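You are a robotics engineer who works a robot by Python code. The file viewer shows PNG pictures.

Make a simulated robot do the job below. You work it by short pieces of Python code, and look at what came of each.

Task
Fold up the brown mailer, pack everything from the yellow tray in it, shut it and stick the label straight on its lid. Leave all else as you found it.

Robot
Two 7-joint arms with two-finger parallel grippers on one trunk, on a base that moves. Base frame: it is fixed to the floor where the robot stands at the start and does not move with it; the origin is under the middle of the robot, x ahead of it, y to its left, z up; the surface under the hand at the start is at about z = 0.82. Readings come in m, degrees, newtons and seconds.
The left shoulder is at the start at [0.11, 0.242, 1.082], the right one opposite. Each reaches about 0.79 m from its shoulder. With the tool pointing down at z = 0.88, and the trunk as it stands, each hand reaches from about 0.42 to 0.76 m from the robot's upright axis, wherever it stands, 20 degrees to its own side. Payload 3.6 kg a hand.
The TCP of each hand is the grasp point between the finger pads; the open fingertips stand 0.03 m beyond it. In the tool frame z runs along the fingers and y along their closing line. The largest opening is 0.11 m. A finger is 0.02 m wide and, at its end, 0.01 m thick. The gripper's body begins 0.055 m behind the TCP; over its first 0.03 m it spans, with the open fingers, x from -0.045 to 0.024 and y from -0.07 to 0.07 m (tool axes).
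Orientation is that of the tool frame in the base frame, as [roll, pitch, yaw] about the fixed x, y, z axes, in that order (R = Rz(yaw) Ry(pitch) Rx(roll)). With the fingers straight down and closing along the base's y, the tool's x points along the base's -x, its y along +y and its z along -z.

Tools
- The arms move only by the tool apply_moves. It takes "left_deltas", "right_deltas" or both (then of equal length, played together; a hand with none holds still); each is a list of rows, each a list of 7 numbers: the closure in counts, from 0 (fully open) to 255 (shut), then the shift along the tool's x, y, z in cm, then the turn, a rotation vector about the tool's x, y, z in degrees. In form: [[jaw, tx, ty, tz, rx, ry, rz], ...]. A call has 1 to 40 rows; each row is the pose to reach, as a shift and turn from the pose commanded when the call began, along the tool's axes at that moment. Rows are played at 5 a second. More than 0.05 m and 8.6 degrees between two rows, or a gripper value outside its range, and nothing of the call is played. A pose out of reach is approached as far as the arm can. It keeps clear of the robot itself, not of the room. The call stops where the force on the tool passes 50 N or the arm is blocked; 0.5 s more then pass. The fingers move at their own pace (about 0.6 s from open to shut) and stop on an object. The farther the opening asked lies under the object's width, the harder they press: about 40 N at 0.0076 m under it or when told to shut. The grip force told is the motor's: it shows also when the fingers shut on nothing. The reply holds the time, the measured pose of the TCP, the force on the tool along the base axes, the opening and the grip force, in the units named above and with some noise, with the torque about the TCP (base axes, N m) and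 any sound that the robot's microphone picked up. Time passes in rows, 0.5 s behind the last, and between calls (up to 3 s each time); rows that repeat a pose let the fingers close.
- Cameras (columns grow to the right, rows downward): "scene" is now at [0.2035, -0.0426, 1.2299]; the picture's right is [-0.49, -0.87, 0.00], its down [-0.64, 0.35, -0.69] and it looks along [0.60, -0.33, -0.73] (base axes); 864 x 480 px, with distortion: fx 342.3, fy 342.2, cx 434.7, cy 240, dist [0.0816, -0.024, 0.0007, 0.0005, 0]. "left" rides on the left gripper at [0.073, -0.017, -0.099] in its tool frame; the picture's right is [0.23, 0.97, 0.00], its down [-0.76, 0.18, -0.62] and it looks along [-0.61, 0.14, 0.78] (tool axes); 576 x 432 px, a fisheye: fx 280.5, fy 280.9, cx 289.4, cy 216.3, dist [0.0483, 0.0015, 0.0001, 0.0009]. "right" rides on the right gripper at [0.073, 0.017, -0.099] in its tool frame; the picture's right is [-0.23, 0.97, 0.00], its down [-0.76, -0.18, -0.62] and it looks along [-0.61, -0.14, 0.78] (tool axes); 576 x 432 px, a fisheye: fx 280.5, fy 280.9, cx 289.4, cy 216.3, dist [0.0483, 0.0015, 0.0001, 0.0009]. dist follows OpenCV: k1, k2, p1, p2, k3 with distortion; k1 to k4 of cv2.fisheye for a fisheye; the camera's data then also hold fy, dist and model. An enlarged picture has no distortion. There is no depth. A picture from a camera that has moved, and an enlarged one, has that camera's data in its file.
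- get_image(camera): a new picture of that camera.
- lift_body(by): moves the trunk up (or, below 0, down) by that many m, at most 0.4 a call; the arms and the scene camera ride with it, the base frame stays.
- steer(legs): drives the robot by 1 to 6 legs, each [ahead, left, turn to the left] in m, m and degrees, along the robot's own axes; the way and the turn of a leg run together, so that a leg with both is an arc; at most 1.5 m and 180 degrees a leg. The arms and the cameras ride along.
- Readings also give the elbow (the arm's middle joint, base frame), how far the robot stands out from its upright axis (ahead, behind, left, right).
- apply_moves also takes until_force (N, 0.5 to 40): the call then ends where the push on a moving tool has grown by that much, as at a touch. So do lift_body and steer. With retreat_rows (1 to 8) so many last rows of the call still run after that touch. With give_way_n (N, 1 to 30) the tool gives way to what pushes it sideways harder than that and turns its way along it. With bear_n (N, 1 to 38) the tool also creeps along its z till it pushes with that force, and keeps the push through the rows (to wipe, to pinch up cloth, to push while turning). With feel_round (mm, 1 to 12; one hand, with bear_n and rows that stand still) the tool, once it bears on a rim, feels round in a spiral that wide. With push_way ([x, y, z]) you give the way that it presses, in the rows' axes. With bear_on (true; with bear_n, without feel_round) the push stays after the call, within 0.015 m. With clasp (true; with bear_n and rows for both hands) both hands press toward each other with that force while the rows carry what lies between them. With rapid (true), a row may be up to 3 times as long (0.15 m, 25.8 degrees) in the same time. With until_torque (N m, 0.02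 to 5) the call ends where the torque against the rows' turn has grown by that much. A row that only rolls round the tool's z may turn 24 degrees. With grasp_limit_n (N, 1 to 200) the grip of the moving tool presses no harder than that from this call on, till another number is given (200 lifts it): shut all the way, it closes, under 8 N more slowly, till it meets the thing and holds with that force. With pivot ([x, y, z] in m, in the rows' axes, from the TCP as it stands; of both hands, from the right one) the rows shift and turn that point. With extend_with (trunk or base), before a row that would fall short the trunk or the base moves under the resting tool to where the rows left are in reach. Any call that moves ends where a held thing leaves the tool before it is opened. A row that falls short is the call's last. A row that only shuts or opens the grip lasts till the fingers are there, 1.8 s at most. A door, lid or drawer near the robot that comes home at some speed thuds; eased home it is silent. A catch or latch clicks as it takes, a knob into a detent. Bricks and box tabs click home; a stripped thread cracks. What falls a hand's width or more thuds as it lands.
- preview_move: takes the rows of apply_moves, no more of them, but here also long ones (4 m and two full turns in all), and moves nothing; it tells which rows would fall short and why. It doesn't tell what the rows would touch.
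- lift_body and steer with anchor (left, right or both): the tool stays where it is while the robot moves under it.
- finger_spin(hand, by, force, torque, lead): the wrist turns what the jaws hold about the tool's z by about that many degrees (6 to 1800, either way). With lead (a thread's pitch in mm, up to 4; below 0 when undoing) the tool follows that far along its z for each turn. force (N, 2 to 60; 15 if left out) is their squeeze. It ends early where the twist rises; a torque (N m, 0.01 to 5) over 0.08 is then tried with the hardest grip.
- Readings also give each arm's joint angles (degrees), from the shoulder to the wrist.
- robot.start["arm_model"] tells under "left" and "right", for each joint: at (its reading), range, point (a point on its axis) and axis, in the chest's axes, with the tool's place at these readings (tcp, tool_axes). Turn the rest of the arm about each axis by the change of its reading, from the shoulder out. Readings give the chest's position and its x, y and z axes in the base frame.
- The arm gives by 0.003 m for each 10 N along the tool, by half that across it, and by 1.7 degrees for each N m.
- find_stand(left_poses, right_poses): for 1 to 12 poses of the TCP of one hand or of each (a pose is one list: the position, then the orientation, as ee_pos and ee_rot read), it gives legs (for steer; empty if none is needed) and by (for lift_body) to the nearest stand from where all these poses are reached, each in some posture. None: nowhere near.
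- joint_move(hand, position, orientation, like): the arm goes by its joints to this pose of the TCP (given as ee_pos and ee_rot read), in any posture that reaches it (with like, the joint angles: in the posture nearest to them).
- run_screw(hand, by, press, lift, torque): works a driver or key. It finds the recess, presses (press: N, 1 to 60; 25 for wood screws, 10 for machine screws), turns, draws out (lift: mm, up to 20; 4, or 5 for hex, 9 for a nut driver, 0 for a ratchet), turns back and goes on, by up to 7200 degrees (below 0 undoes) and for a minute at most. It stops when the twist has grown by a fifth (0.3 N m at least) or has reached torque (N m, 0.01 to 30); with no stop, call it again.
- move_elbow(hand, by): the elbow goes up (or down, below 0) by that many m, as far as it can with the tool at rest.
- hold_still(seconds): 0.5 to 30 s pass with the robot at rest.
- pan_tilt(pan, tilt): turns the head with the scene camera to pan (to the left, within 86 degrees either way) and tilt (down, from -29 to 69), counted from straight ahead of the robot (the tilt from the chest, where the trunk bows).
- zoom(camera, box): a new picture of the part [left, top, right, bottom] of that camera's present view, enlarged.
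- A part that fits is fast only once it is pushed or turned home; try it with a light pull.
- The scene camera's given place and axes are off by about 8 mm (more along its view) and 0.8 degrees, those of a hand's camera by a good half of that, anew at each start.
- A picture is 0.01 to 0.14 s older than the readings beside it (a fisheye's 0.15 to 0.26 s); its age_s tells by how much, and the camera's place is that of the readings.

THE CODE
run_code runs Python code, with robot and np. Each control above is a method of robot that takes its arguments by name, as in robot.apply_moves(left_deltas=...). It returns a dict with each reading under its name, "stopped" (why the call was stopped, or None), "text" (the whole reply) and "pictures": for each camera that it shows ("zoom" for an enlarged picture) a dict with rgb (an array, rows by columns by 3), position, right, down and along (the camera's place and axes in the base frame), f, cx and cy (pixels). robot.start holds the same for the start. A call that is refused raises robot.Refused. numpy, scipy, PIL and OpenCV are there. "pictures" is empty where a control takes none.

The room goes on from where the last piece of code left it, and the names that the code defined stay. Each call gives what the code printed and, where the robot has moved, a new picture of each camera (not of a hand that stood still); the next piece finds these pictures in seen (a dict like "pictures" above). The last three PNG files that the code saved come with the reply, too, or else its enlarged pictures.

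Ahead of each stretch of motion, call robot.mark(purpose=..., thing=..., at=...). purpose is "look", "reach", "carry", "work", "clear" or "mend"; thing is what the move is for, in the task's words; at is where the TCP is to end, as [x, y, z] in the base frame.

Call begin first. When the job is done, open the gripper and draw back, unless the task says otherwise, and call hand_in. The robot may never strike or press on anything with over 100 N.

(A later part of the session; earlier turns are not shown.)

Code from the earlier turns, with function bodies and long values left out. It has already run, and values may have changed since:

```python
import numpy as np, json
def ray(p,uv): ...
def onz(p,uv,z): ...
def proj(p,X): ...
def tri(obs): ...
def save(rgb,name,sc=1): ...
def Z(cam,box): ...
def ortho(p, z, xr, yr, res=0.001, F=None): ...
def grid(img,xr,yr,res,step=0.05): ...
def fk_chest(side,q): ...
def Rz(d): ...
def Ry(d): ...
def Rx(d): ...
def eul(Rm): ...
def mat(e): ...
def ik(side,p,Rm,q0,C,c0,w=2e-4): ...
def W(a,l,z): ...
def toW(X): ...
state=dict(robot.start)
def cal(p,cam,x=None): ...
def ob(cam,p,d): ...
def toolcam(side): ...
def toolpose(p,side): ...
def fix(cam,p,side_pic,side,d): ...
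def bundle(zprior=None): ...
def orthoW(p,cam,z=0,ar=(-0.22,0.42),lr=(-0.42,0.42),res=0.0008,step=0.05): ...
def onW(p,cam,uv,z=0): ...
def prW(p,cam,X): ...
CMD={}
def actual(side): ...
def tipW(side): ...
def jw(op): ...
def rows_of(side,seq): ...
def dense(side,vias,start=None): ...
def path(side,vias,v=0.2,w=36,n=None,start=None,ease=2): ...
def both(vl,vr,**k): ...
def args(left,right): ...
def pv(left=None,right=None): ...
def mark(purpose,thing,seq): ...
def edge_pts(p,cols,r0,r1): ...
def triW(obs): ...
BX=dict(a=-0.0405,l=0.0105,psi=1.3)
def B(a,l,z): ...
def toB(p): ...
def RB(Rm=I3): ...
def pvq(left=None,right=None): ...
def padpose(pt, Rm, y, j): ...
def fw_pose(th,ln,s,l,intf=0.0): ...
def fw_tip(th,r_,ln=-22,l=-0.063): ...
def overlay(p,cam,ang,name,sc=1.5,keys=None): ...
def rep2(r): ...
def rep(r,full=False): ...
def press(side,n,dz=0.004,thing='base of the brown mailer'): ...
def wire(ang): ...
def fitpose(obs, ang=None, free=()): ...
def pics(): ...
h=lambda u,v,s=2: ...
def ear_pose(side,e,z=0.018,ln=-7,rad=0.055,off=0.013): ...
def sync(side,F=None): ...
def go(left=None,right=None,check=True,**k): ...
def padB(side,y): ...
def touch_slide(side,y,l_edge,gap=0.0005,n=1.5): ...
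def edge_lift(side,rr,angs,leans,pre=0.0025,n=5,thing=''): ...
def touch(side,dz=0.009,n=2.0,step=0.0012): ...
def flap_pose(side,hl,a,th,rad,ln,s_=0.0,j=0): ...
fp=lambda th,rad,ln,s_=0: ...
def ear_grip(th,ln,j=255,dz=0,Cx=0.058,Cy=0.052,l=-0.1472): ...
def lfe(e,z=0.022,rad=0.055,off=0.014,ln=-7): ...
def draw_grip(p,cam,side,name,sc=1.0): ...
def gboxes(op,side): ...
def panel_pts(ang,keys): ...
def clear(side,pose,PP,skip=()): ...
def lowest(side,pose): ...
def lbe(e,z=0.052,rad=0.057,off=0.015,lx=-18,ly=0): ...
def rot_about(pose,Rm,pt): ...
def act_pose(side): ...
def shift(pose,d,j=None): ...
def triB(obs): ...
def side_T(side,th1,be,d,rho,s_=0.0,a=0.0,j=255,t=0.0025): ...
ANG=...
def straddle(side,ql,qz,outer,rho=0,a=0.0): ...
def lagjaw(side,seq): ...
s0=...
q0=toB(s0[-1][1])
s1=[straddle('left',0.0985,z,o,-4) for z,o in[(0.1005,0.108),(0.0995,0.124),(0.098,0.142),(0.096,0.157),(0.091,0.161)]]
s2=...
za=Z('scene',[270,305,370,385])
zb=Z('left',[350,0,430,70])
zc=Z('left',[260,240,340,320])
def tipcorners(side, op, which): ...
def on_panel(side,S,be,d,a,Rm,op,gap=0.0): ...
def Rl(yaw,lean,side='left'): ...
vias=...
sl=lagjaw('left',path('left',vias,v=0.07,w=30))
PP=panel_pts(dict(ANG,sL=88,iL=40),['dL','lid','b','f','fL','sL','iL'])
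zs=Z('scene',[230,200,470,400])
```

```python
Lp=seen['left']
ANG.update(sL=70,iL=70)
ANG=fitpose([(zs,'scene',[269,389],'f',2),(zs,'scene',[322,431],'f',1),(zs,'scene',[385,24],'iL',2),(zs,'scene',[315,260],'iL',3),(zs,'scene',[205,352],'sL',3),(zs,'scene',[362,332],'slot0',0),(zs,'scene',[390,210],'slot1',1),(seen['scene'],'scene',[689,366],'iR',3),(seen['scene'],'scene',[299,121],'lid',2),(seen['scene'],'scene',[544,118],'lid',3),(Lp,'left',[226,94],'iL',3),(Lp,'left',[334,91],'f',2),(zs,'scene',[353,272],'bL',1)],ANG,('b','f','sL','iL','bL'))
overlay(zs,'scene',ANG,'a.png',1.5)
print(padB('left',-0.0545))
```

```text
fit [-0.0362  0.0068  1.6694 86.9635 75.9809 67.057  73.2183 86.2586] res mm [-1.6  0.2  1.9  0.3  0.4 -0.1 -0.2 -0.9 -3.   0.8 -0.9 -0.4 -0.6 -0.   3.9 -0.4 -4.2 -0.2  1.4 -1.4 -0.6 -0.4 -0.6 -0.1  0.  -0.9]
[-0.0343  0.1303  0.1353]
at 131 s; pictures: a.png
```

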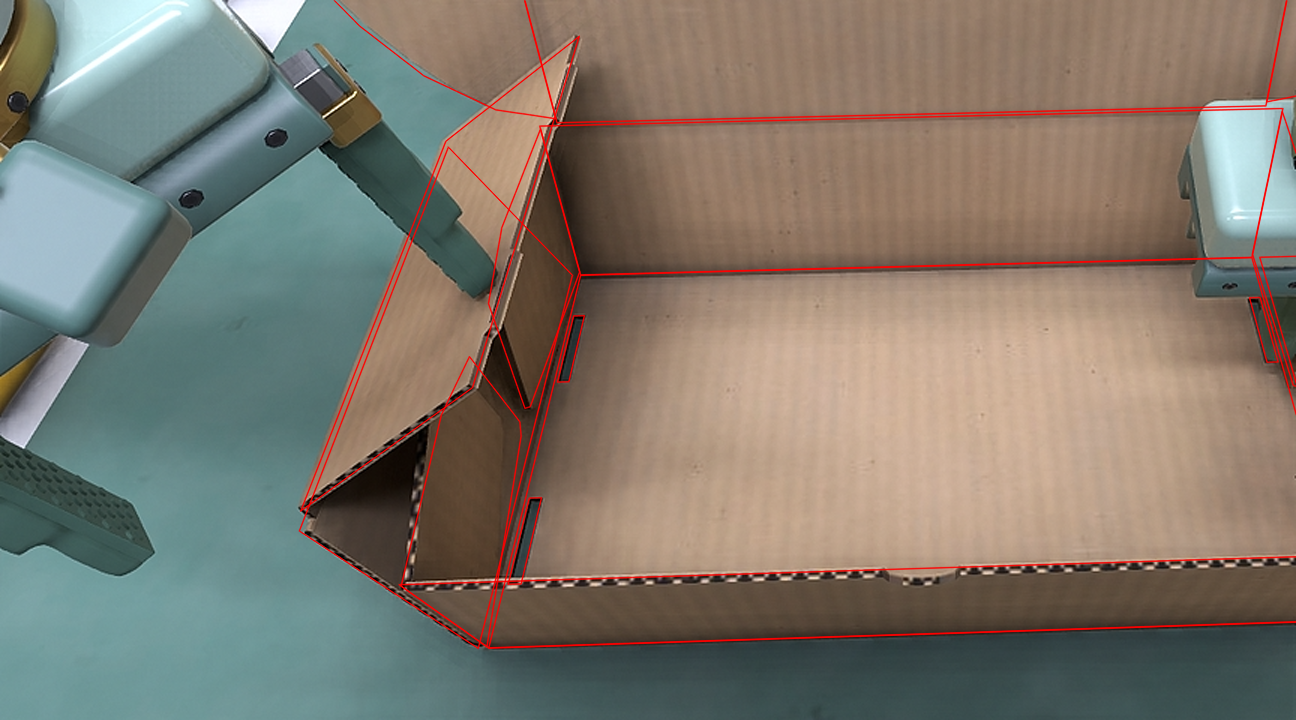

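```python
def two(side,Pi,Po):
    sg=1 if side=='left' else -1
    Pi=np.array(Pi,float)*[1,sg,1];Po=np.array(Po,float)*[1,sg,1]; y=(Po-Pi)*sg; op=np.linalg.norm(y); y/=op
    z=np.array([0,0,1.])-y*y[2]; z/=np.linalg.norm(z); Rm=np.stack([np.cross(y,z),y,z],1)
    return (jw(op),B(*((Pi+Po)/2)),RB(Rm))
sync('left')
s0=path('left',[two('left',(-0.0375,0.112,0.121),(-0.104,0.187,0.088)),two('left',(-0.0375,0.093,0.106),(-0.106,0.166,0.070)),two('left',(-0.0375,0.0855,0.099),(-0.105,0.1556,0.062))],v=0.06,w=25,ease=1.5)
s1=[two('left',(-0.0375,0.0850,z),Po) for z,Po in[(0.0985,(-0.100,0.151,0.062)),(0.098,(-0.0945,0.150,0.062)),(0.0975,(-0.089,0.150,0.062)),(0.097,(-0.083,0.150,0.062))]]
sl=lagjaw('left',s0+s1)
for j,p,Rw in sl: print(round(j),toB(p))
mark('work','front wall of the brown mailer',sl)
r=go(left=sl+[sl[-1]],until_force=10)
zs=Z('scene',[230,200,470,400])
```

```text
26 [-0.0684  0.1679  0.1189]
26 [-0.0697  0.1594  0.1123]
18 [-0.0707  0.1509  0.1056]
18 [-0.0712  0.1425  0.0988]
10 [-0.0716  0.1343  0.092 ]
10 [-0.0717  0.126   0.0851]
10 [-0.0712  0.1205  0.0805]
10 [-0.0712  0.1205  0.0805]
10 [-0.0687  0.118   0.0803]
28 [-0.066   0.1175  0.08  ]
38 [-0.0633  0.1175  0.0798]
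46 [-0.0602  0.1175  0.0795]
54 [-0.0602  0.1175  0.0795]
t=135.6 stopped=None
 l tcp[-0.1066  0.1321  0.1075] tip[-0.0995  0.1224  0.08  ] F[-2.   3.1 -0.2] T[ 0.07 -0.01 -0.07] op 0.0874 gf 1.6 elb[-0.22  0.47  0.3 ] q[116  54 -98 136 105 -77 143]
 r tcp[-0.0191 -0.1377  0.0546] tip[-0.0114 -0.1376  0.0256] F[ 2.  -2.7  3.6] T[ 0.   -0.09 -0.12] op 0.0022 gf 39.8 elb[-0.17 -0.41  0.22] q[  96   37  -84  114  104 -108  110]
 >> left joints allow a turn about the tool's z of: [320.0, -30.0] | stops so far: 1, the hardest at 51 N
   mean left [-1.9   2.98 -0.13]
   mean right [ 1.29 -2.26  3.21]
   box tip left [-0.0599  0.1175  0.079 ] planned [-0.0602  0.1175  0.0795] rot err [ 0.1  0.2 -0.1]
at 136 s; pictures: scene, left, 333_zoom.png
```

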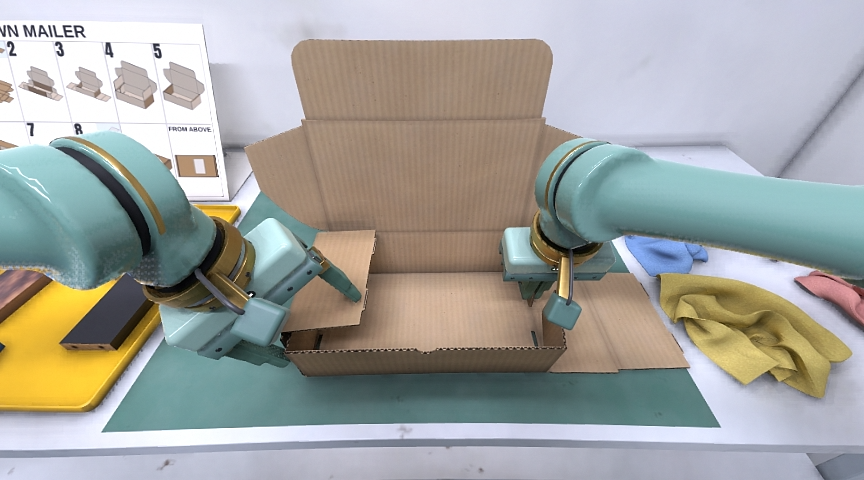

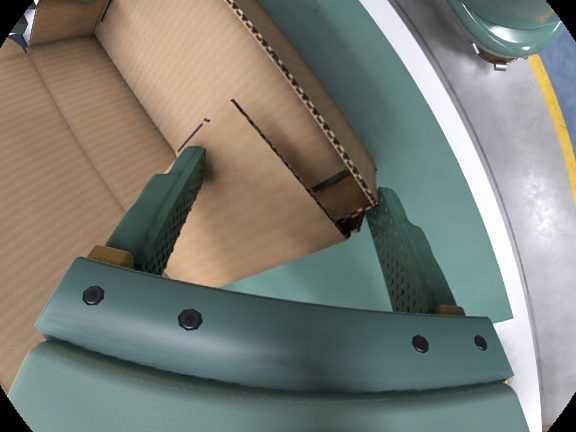

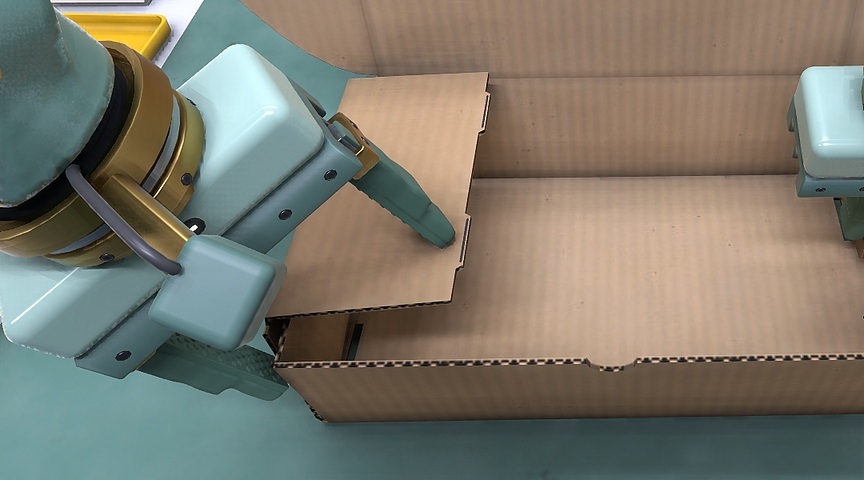

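```python
Lp=seen['left'];Sp=seen['scene']
zl=Z('left',[310,150,410,250])
ANG.update(sL=88,iL=84,f=81)
ANG=fitpose([(zs,'scene',[274,364],'f',2),(zs,'scene',[323,421],'f',1),(zs,'scene',[489,72],'iL',2),(zs,'scene',[452,301],'iL',3),(Sp,'scene',[689,367],'iR',3),(Sp,'scene',[618,372],'sR',3),(Sp,'scene',[302,119],'lid',2),(Sp,'scene',[545,117],'lid',3),(Lp,'left',[232,100],'iL',3),(Lp,'left',[376,203],'f',2),(Lp,'left',[378,171],'f',1),(Lp,'left',[360,229],'sL',3),(Sp,'scene',[565,346],'f',3)],ANG,('b','f','sL','iL'))
overlay(zs,'scene',ANG,'a.png',1.5); save(zl['rgb'],'b.png',1.5)
print(padB('left',-0.0437),padB('left',0.0437))
```

```text
fit [-0.0334  0.0084  0.8957 86.9293 80.5469 88.0593 86.8021] res mm [-3.8 -0.4 -0.2  0.7  0.1  0.2 -0.3  0.5  1.7 -0.1  0.5 -0.4 -6.7 -0.1 -0.2 -0.6 -1.6 -0.1  0.2  5.1 -2.2 -3.5 -0.9  3.7  0.7  0.2]
[-0.041   0.0826  0.0965] [-0.0877  0.1476  0.0615]
at 136 s; pictures: a.png, b.png
```

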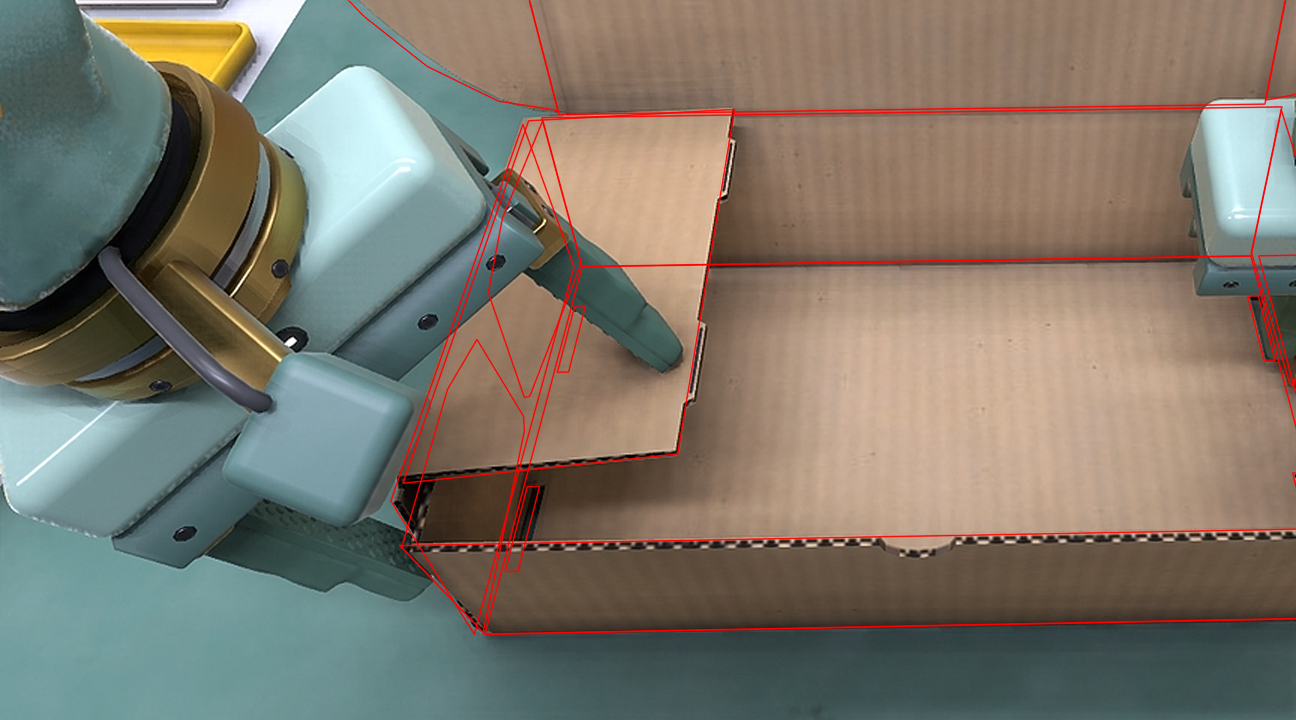

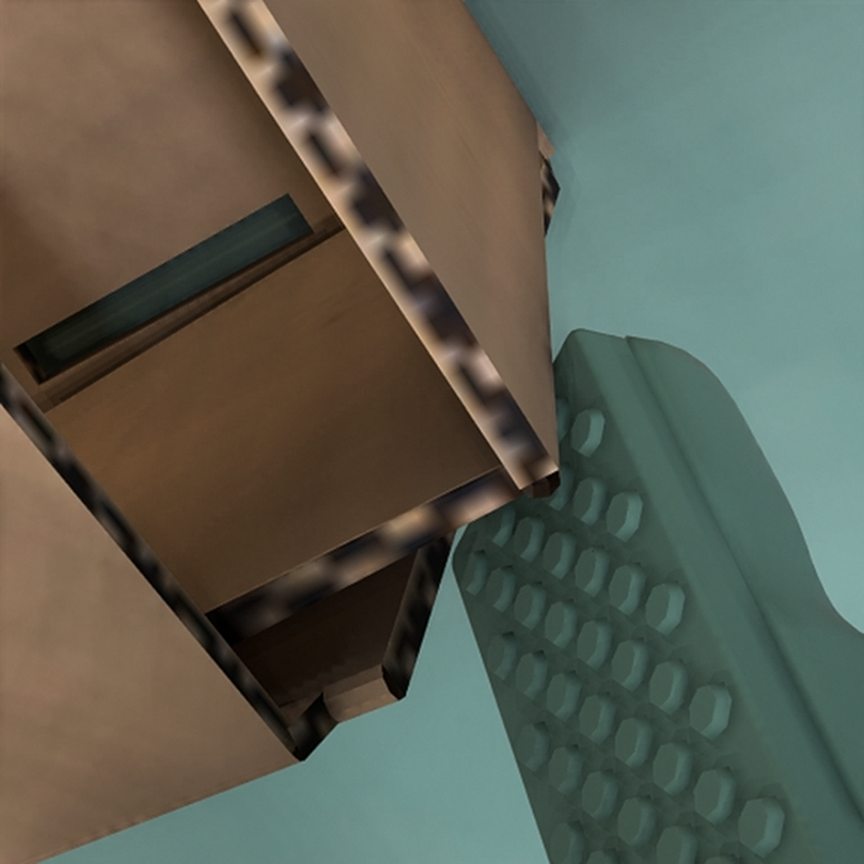

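```python
Pn=pics()
zr=Z('right',[150,110,330,290]); zr2=Z('right',[440,60,576,260])
save(Pn['right']['rgb'],'a.png',1.6);save(zr['rgb'],'b.png');save(zr2['rgb'],'c.png')
```

```text
at 136 s; pictures: a.png, b.png, c.png
```

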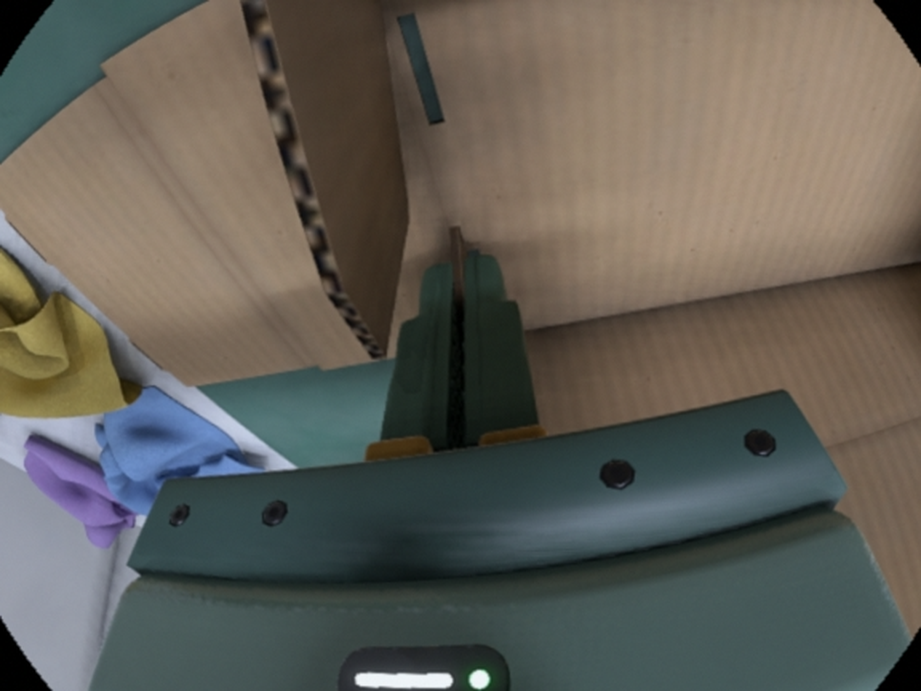

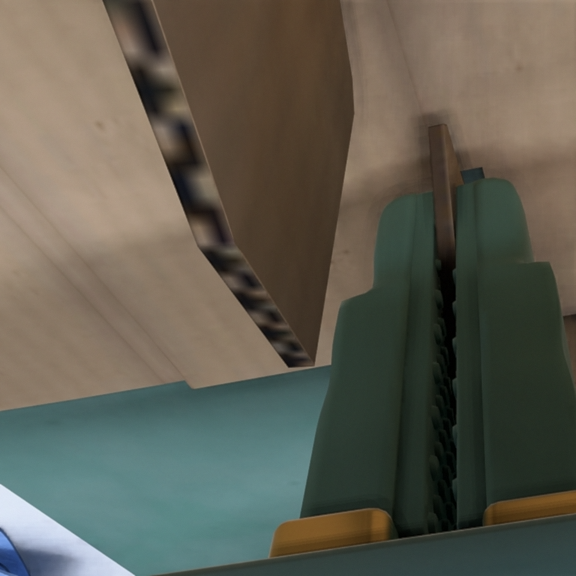

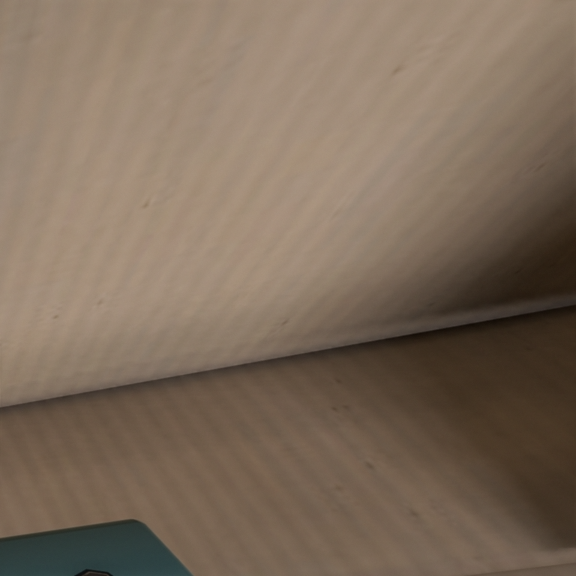

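```python
tp,Rw=tipW('left'); op=0.11*(1-CMD['left'][0]/255)
Pi0=toB(tp+Rw@[0,-op/2,0]);Po0=toB(tp+Rw@[0,op/2,0]);print(Pi0,Po0)
sl=[two('left',Pi0+di,Po0+do) for di,do in[((0,0,0),(0.002,-0.002,0)),((0,0,-0.002),(0.0045,-0.0035,0)),((0,0,-0.006),(0.0055,-0.004,0)),((0,0,-0.010),(0.0055,-0.004,0)),((0,0.0005,-0.014),(0.0055,-0.004,0)),((0,0.001,-0.018),(0.0055,-0.004,0)),((0,0.002,-0.022),(0.0055,-0.004,0))]]
sl=lagjaw('left',sl)
for j,p,Rw in sl: print(round(j),toB(p))
mark('work','left inner wall of the brown mailer',sl)
r=go(left=sl+[sl[-1]],until_force=12)
zs=Z('scene',[230,200,470,400]); zl=Z('left',[290,130,410,250])
```

```text
[-0.0415  0.0829  0.097 ] [-0.0879  0.1473  0.062 ]
54 [-0.0637  0.1141  0.0795]
54 [-0.0625  0.1134  0.0785]
67 [-0.062   0.1131  0.0765]
67 [-0.062   0.1131  0.0745]
76 [-0.062   0.1134  0.0725]
76 [-0.062   0.1136  0.0705]
76 [-0.062   0.1141  0.0685]
87 [-0.062   0.1141  0.0685]
t=137.9 stopped=None
 l tcp[-0.0995  0.1261  0.0983] tip[-0.0965  0.1219  0.0687] F[-3.1  5.8  0.2] T[ 0.12  0.07 -0.03] op 0.0737 gf 4.1 elb[-0.19  0.43  0.32] q[ 120   43 -103  127  119  -87  144]
 r tcp[-0.0185 -0.1388  0.0538] tip[-0.0107 -0.1388  0.0248] F[ 3.4 -5.4  3.1] T[-0.03 -0.15 -0.38] op 0.0022 gf 39.9 elb[-0.17 -0.41  0.22] q[  96   37  -84  114  104 -109  110]
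 >> left joints allow a turn about the tool's z of: [360.0, -50.0] | stops so far: 1, the hardest at 51 N
   mean left [-3.41  4.85  0.67]
   mean right [ 3.5  -5.46  2.89]
   box tip left [-0.0614  0.1145  0.0677] planned [-0.062   0.1141  0.0685] rot err [ 0.3  0.3 -0.6]
at 138 s; pictures: scene, left, 343_zoom.png, 344_zoom.png
```

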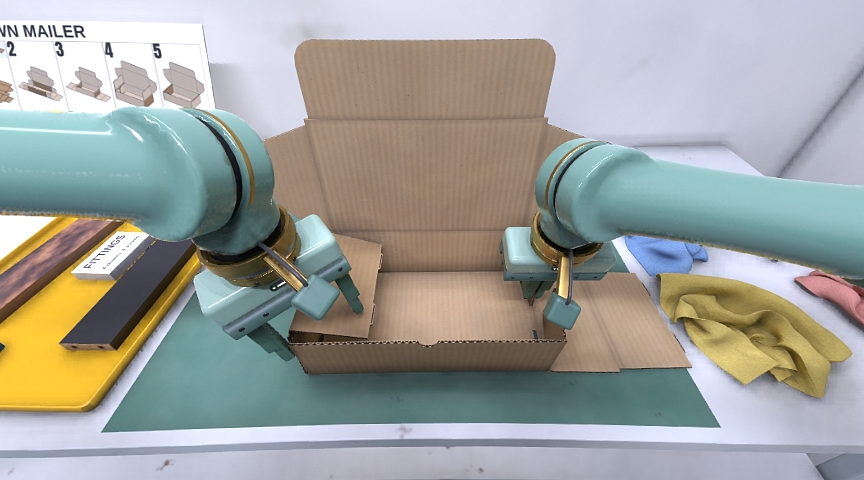

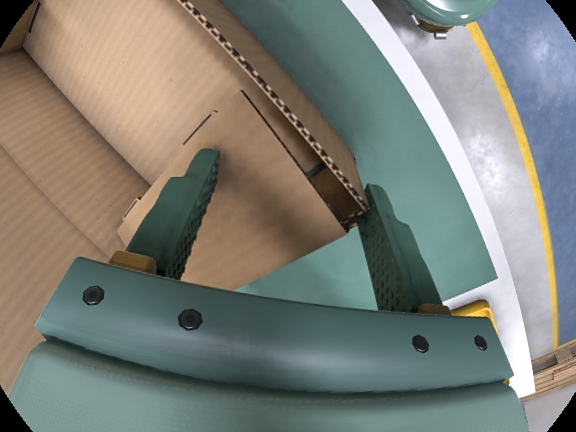

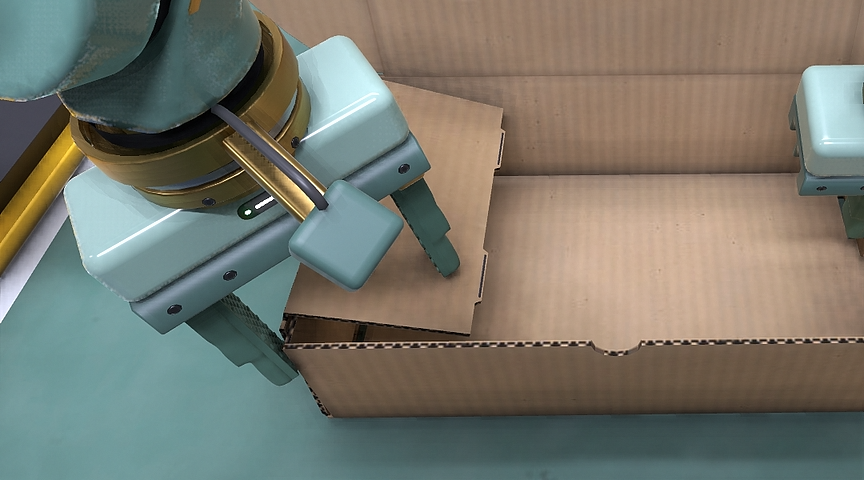

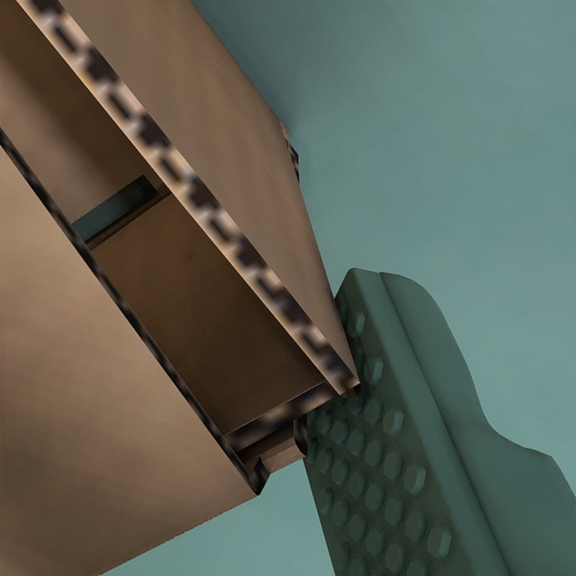

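```python
Lp=seen['left'];Sp=seen['scene']
ANG.update(sL=90,iL=105,f=86)
ANG=fitpose([(zs,'scene',[284,345],'f',2),(zs,'scene',[329,416],'f',1),(zs,'scene',[503,108],'iL',2),(zs,'scene',[470,333],'iL',3),(Sp,'scene',[691,367],'iR',3),(Sp,'scene',[620,371],'sR',3),(Sp,'scene',[305,118],'lid',2),(Sp,'scene',[548,117],'lid',3),(Lp,'left',[242,91],'iL',3),(Sp,'scene',[563,339],'f',3)],ANG,('b','f','iL'))
op=state['left_opening'];print(padB('left',-op/2),padB('left',op/2))
tp,Rw=tipW('left'); op=0.11*(1-CMD['left'][0]/255)
Pi0=toB(tp+Rw@[0,-op/2,0]);Po0=toB(tp+Rw@[0,op/2,0]);print(Pi0,Po0)
```

```text
fit [ -0.0308   0.0052   0.492   87.1996  84.7831 106.2579] res mm [-3.2 -1.3  0.  -0.2 -0.  -0.1 -0.5  0.7  1.9 -0.4  0.1  0.  -5.7  0.  -0.  -1.1 -0.9  0.4  3.3  0.2]
[-0.044   0.0874  0.0741] [-0.0854  0.147   0.0614]
[-0.0446  0.0878  0.075 ] [-0.0859  0.1459  0.062 ]
at 138 s; pictures: none, as the robot has not moved
```

```python
tab=[((-0.0445,0.0882,0.070),(-0.0858,0.1468,0.061)),((-0.0445,0.089,0.064),(-0.0855,0.148,0.060)),((-0.045,0.0905,0.058),(-0.085,0.149,0.057)),((-0.046,0.093,0.052),(-0.085,0.1495,0.052)),((-0.0475,0.096,0.046),(-0.085,0.1495,0.046)),((-0.0495,0.100,0.040),(-0.085,0.1495,0.040)),((-0.052,0.105,0.035),(-0.085,0.1495,0.035)),((-0.055,0.110,0.031),(-0.085,0.1495,0.031)),((-0.058,0.116,0.027),(-0.085,0.1495,0.027)),((-0.061,0.121,0.024),(-0.085,0.1495,0.024))]
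sl=lagjaw('left',[two('left',a_,b_) for a_,b_ in tab])
for j,p,Rw in sl: print(round(j),toB(p))
mark('work','left inner wall of the brown mailer',sl)
r=go(left=sl+[sl[-1]],until_force=16)
zs=Z('scene',[230,200,470,400]); zl=Z('left',[200,90,420,310])
```

```text
87 [-0.0651  0.1175  0.0655]
87 [-0.065   0.1185  0.062 ]
87 [-0.065   0.1197  0.0575]
87 [-0.0655  0.1212  0.052 ]
96 [-0.0662  0.1227  0.046 ]
104 [-0.0672  0.1247  0.04  ]
114 [-0.0685  0.1272  0.035 ]
127 [-0.07    0.1298  0.031 ]
140 [-0.0715  0.1327  0.027 ]
155 [-0.073   0.1352  0.024 ]
169 [-0.073   0.1352  0.024 ]
t=140.0 stopped=stopped in row 7 (left hand): the force on the tool changed by as much as was asked; the commanded pose now lies on the row's line, as far along as the tool got
 l tcp[-0.0986  0.1271  0.0743] tip[-0.0987  0.1272  0.0443] F[-1.7  1.9 -0.9] T[-0.02 -0.03 -0.04] op 0.0596 gf 2.5 elb[-0.17  0.4   0.33] q[ 120   36 -108  121  125  -92  145]
 r tcp[-0.0198 -0.1397  0.0538] tip[-0.012  -0.1396  0.0248] F[ 1.5 -3.4  1.8] T[ 0.1  -0.03 -0.2 ] op 0.0022 gf 40.4 elb[-0.17 -0.41  0.23] q[  96   38  -84  114  104 -108  110]
 >> left joints allow a turn about the tool's z of: [360.0, -60.0] | stops so far: 1, the hardest at 51 N | stopped in row 7 (left hand): the force on the tool changed by as much as was asked; the commanded pose now lies on the row's line, as far along as the tool got
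   box tip left [-0.0669  0.1226  0.0433] planned [-0.073   0.1352  0.024 ] rot err [ 0.3  0.2 -5.2]
at 140 s; pictures: scene, left, 348_zoom.png, 349_zoom.png
```

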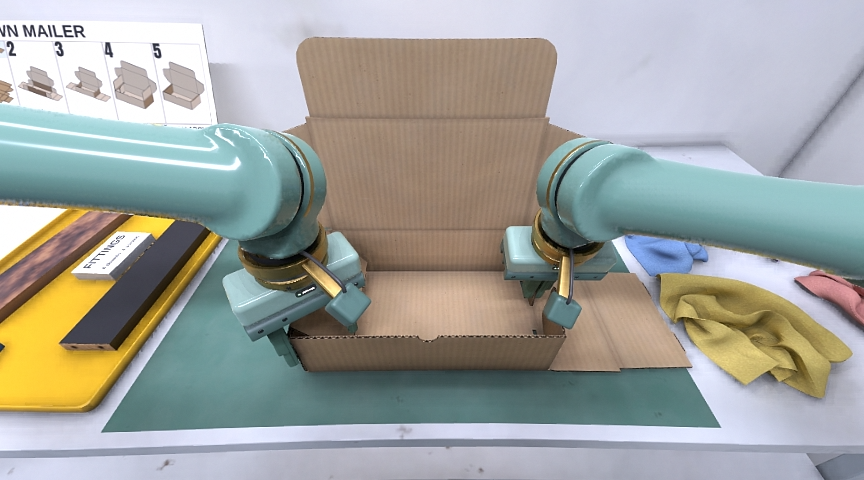

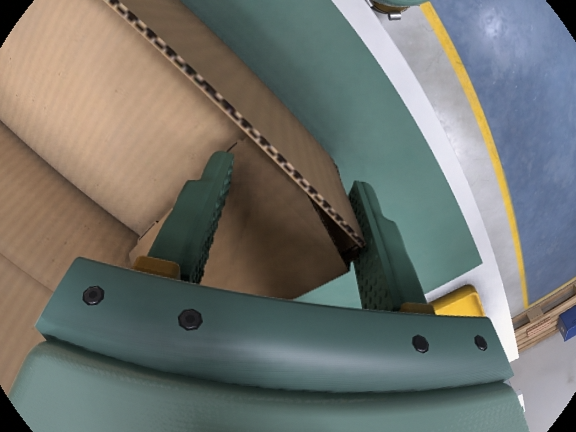

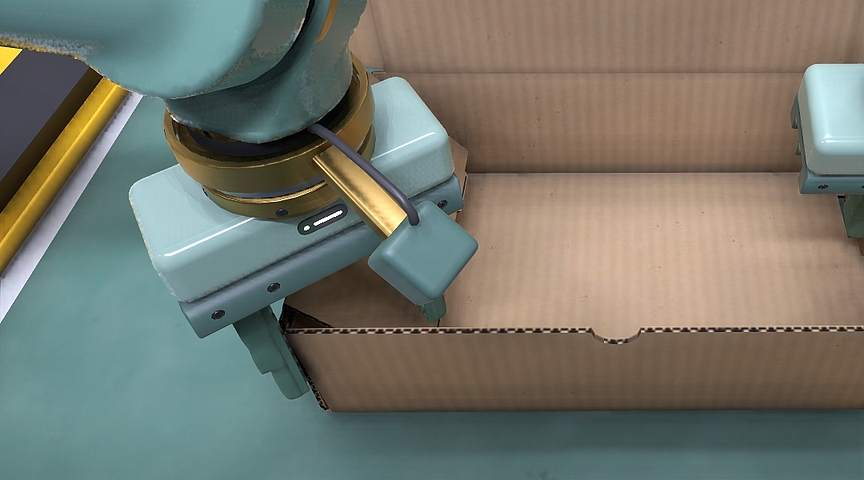

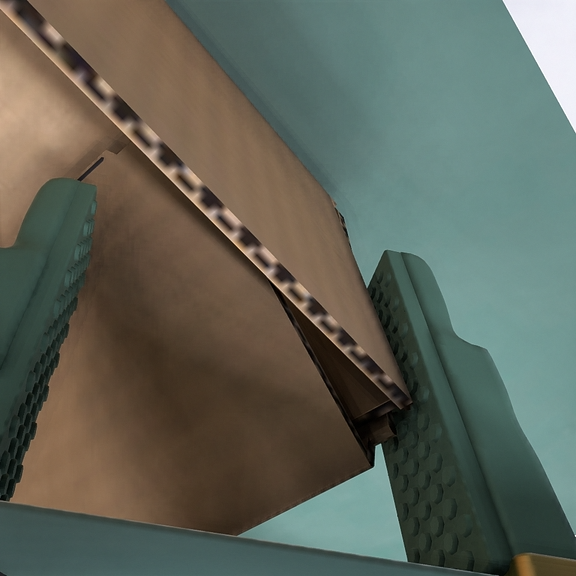

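```python
zl=Z('left',[320,215,385,280]); zs=Z('scene',[280,310,340,350])
save(zl['rgb'].astype(float).clip(0,140)*255/140,'a.png',1.5); save(zs['rgb'].astype(float).clip(0,160)*255/160,'b.png',1.3)
op=state['left_opening'];print(padB('left',-op/2),padB('left',op/2)); print(r['text'][-700:])
```

```text
[-0.0498  0.0982  0.0431] [-0.0839  0.147   0.0435]
: 0.0022
right_gripper_force: 40.4
right_joint angles: [96.0, 37.6, -84.3, 114.0, 104.1, -108.5, 110.2]
right_elbow: [0.2772, -0.5785, 1.0477]
left joints allow a turn about the tool's z of: [360.0, -60.0]
trunk travel left (down, up): [-0.201, 0.562]
robot x, y, heading: [0.0584, -0.0701, -19.3]
stands out: [0.548, 0.322, 0.472, 0.472]
chest position: [0.1446, -0.1001, 1.0871]
chest axes: [[0.9131, -0.3213, -0.2511], [0.3319, 0.9433, -0.0001], [0.2368, -0.0833, 0.968]]
head pan, tilt: [0.0, 42.9]
stops so far: 1, the hardest at 51 N
stopped in row 7 (left hand): the force on the tool changed by as much as was asked; the commanded pose now lies on the row's line, as far along as the tool got
at 140 s; pictures: a.png, b.png
```

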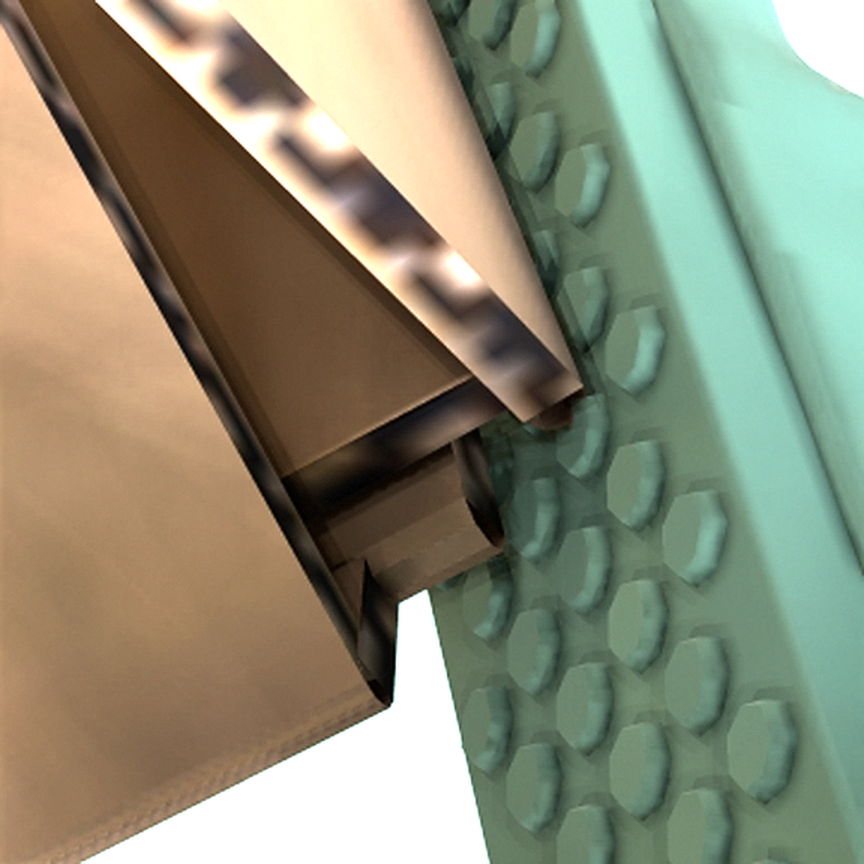

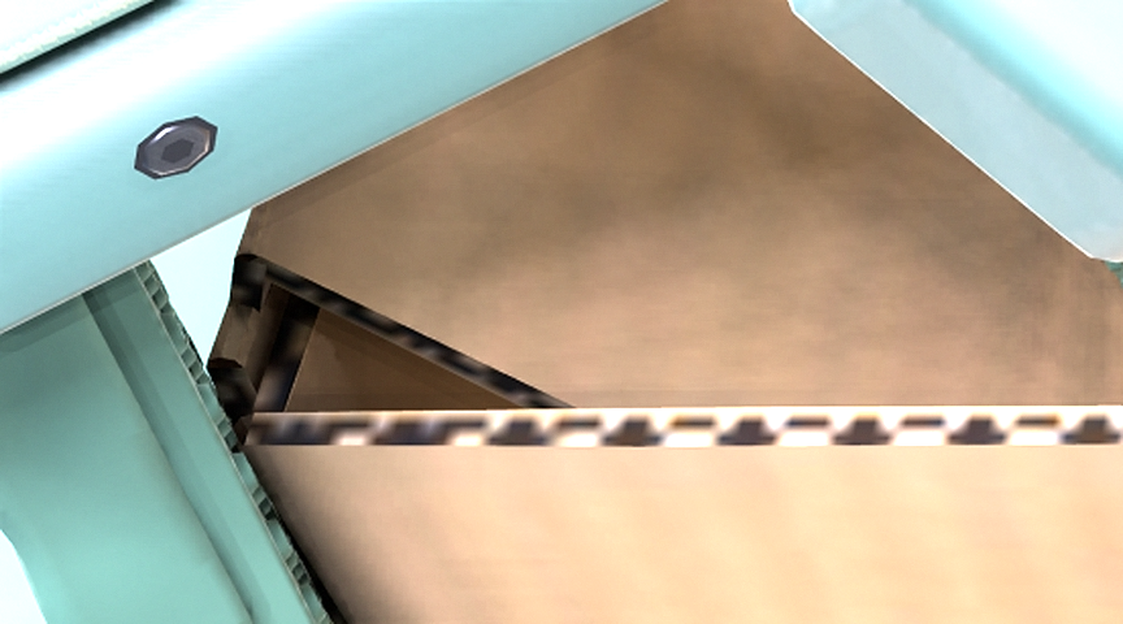

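```python
sync('left',state['left_wrist_force']); print(CMD['left'][0])
tab=[((-0.0505,0.100,0.040),(-0.0845,0.148,0.040)),((-0.0525,0.104,0.036),(-0.0845,0.1485,0.036)),((-0.055,0.109,0.032),(-0.0845,0.1485,0.032)),((-0.058,0.115,0.029),(-0.0845,0.1485,0.029)),((-0.061,0.121,0.027),(-0.0845,0.1485,0.027))]
sl=lagjaw('left',[two('left',a_,b_) for a_,b_ in tab])
for j,p,Rw in sl: print(round(j),toB(p))
mark('work','left inner wall of the brown mailer',sl)
r=go(left=sl+[sl[-1]],until_force=26)
op=state['left_opening'];print(padB('left',-op/2),padB('left',op/2))
zs=Z('scene',[230,200,470,400]); zl=Z('left',[230,130,400,300])
```

```text
116.83636363636363
117 [-0.0675  0.124   0.04  ]
117 [-0.0685  0.1262  0.036 ]
128 [-0.0697  0.1287  0.032 ]
141 [-0.0712  0.1317  0.029 ]
156 [-0.0727  0.1347  0.027 ]
171 [-0.0727  0.1347  0.027 ]
t=141.9 stopped=None
 l tcp[-0.1055  0.1396  0.0586] tip[-0.1053  0.1394  0.0286] F[-1.6  2.3  4.5] T[-0.1  -0.04 -0.11] op 0.0364 gf 6.4 elb[-0.17  0.41  0.32] q[ 119   39 -109  124  120  -90  150]
 r tcp[-0.0198 -0.1379  0.0537] tip[-0.012  -0.1378  0.0247] F[ 1.  -1.8  1.5] T[ 0.04  0.04 -0.14] op 0.0021 gf 39.8 elb[-0.17 -0.41  0.23] q[  96   37  -84  114  104 -108  110]
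 >> left joints allow a turn about the tool's z of: [360.0, -50.0] | stops so far: 1, the hardest at 51 N
   mean left [-1.65  1.22  3.84]
   mean right [ 1.28 -1.7   1.4 ]
   box tip left [-0.0733  0.1348  0.0276] planned [-0.0727  0.1347  0.027 ] rot err [-0.4 -0.5  0.3]
[-0.0614  0.121   0.0278] [-0.0852  0.1486  0.0274]
at 142 s; pictures: scene, left, 355_zoom.png, 356_zoom.png
```

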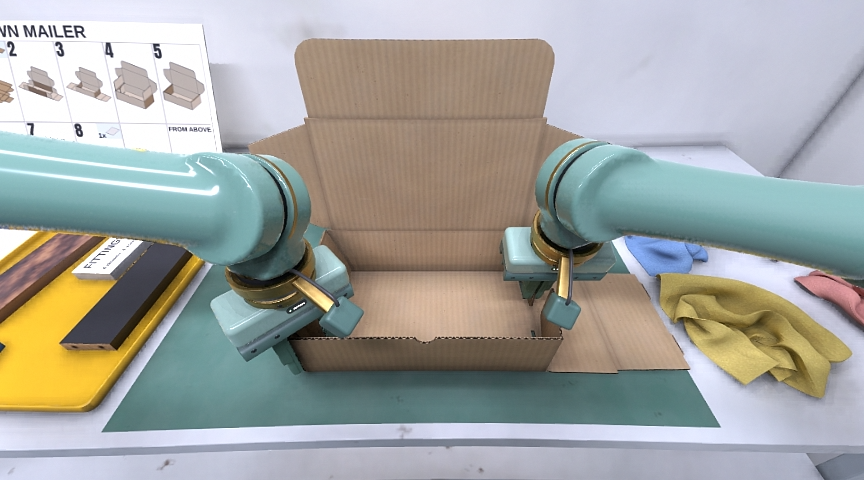

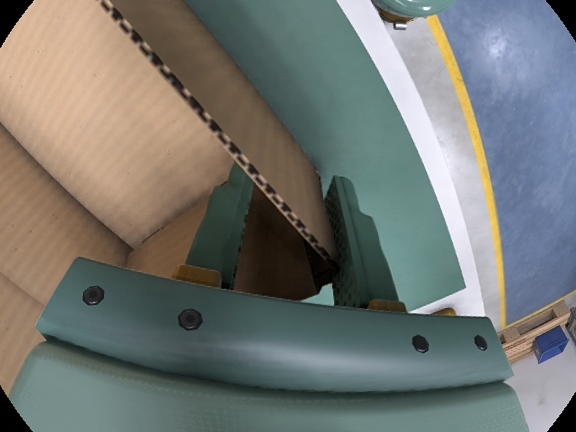

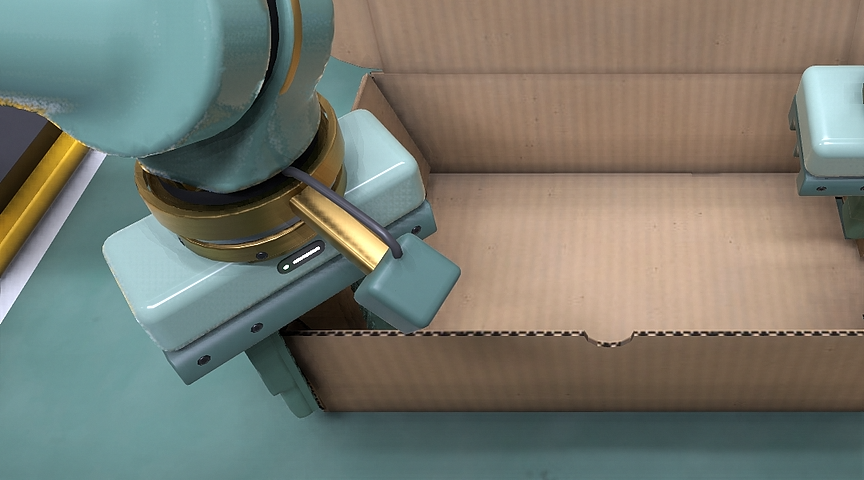

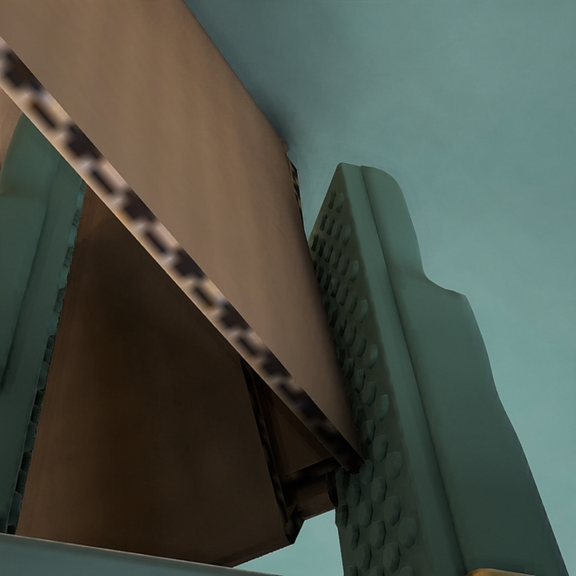

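```python
import inspect
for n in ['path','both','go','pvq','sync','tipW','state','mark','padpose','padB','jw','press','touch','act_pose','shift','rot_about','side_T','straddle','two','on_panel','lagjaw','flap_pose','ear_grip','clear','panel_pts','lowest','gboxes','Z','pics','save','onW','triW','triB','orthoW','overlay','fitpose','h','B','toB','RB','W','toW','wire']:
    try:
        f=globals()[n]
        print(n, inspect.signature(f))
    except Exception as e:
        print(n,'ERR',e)
print(BX, ANG)
state()
```

```text
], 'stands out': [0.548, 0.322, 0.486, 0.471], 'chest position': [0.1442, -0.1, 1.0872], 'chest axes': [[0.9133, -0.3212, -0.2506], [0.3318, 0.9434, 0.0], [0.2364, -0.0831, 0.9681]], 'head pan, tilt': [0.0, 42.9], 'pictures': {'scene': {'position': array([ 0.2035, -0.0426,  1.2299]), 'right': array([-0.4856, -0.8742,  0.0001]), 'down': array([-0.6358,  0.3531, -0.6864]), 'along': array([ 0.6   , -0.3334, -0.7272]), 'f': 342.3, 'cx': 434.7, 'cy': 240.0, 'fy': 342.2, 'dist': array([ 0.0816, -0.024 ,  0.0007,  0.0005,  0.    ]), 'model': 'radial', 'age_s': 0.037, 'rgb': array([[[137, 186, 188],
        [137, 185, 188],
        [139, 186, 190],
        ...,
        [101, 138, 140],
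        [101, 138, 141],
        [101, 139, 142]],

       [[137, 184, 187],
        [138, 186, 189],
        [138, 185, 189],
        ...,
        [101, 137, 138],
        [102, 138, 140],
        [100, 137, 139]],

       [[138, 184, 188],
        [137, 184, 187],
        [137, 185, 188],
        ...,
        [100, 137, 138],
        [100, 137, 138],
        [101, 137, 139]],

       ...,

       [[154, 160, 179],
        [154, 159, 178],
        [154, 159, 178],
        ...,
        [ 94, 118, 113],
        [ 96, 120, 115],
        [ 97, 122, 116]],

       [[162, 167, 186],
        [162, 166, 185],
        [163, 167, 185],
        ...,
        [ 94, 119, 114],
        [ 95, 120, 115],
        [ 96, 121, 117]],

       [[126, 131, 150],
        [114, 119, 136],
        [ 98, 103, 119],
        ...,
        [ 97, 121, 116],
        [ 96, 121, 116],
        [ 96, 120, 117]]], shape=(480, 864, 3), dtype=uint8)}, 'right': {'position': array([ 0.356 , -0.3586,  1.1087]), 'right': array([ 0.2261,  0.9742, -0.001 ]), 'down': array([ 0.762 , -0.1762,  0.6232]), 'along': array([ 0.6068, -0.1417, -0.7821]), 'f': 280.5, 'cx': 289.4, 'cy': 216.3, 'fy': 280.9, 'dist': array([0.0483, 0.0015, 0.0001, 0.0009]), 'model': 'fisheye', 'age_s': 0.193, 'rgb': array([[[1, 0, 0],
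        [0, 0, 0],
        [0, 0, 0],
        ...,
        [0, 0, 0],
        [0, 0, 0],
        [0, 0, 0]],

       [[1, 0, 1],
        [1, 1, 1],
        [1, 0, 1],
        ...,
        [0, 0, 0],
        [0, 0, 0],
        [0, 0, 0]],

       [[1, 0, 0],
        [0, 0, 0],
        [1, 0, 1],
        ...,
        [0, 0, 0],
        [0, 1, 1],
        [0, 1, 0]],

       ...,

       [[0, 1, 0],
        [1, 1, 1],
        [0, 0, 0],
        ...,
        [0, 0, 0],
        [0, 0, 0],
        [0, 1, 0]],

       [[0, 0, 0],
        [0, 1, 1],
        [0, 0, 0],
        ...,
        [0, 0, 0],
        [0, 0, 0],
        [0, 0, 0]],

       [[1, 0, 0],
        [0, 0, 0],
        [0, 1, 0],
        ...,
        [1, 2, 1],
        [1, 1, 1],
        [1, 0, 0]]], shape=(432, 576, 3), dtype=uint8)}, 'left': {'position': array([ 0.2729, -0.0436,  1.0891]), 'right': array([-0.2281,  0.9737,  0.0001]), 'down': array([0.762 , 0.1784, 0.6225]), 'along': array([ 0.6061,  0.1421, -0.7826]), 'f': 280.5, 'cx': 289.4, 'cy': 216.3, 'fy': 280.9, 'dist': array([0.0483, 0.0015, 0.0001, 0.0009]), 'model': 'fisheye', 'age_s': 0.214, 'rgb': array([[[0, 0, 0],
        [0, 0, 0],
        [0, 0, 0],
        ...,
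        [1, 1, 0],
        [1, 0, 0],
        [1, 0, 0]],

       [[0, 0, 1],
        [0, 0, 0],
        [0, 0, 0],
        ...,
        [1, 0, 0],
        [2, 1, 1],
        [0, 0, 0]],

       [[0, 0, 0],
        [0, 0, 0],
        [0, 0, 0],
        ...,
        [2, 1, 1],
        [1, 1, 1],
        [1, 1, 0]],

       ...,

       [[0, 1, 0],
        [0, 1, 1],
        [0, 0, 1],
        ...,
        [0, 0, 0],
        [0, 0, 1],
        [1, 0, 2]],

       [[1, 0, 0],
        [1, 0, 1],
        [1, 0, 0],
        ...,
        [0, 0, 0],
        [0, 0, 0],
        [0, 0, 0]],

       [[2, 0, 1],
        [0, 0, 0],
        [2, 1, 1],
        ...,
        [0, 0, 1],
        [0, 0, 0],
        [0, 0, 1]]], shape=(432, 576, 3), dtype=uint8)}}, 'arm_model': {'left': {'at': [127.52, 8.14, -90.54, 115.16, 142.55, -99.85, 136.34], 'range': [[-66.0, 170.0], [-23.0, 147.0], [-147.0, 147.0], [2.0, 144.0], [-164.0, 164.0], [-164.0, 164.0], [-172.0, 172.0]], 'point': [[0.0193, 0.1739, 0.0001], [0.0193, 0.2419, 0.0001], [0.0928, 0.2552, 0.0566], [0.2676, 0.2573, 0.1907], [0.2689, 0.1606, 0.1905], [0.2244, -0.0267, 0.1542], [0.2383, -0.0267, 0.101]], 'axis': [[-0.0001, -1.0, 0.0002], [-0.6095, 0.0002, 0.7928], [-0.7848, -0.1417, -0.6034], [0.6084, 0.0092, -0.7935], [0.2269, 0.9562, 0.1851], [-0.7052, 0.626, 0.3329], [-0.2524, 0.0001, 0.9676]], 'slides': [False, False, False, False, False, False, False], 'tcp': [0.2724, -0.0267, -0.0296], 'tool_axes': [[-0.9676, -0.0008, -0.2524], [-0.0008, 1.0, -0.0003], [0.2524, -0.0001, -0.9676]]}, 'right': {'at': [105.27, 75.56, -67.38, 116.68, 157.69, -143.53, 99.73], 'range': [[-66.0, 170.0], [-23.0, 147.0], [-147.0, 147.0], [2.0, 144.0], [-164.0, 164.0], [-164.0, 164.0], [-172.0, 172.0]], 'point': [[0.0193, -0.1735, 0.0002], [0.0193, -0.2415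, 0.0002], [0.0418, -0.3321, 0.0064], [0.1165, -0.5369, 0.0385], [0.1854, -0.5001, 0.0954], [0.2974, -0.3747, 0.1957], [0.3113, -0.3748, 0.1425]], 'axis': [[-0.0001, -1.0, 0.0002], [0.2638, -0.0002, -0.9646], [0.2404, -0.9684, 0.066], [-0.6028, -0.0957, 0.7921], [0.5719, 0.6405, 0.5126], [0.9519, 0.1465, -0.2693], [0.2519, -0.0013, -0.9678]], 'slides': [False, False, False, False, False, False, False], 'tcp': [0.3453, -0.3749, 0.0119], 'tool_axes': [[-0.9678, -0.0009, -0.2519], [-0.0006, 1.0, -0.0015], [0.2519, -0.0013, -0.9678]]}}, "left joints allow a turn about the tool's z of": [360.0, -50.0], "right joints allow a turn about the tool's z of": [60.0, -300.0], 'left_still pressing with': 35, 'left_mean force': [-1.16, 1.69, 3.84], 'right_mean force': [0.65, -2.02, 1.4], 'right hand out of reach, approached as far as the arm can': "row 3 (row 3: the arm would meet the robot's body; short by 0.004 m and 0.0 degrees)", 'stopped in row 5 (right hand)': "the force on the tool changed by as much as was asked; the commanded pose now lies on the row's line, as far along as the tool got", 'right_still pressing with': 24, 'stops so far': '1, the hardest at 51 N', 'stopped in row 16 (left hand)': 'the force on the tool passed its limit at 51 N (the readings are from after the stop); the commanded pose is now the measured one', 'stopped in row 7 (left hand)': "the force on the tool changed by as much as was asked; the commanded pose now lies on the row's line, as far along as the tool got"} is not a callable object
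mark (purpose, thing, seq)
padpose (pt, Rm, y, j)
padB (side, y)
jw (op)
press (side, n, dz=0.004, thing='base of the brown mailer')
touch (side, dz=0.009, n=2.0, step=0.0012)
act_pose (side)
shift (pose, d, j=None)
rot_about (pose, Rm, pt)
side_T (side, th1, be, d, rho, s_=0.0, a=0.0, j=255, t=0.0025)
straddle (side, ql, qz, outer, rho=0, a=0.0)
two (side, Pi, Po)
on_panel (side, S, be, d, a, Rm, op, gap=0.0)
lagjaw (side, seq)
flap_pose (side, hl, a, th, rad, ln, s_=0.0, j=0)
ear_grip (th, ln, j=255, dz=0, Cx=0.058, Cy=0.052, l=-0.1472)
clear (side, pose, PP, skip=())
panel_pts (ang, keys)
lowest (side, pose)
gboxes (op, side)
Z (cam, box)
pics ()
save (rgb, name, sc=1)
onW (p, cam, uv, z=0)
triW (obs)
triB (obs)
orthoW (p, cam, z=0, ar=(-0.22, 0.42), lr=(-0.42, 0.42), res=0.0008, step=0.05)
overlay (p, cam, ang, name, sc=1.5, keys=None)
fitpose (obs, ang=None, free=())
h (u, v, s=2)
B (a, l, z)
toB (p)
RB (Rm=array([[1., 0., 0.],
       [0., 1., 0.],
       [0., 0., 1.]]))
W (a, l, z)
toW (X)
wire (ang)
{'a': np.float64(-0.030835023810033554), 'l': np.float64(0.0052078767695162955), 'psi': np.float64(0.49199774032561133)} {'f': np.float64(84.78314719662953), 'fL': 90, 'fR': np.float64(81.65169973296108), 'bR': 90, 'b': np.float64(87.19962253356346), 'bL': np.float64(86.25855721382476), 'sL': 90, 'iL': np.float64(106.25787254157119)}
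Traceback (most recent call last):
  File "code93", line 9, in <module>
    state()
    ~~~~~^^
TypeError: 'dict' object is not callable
at 142 s; pictures: none, as the robot has not moved
```

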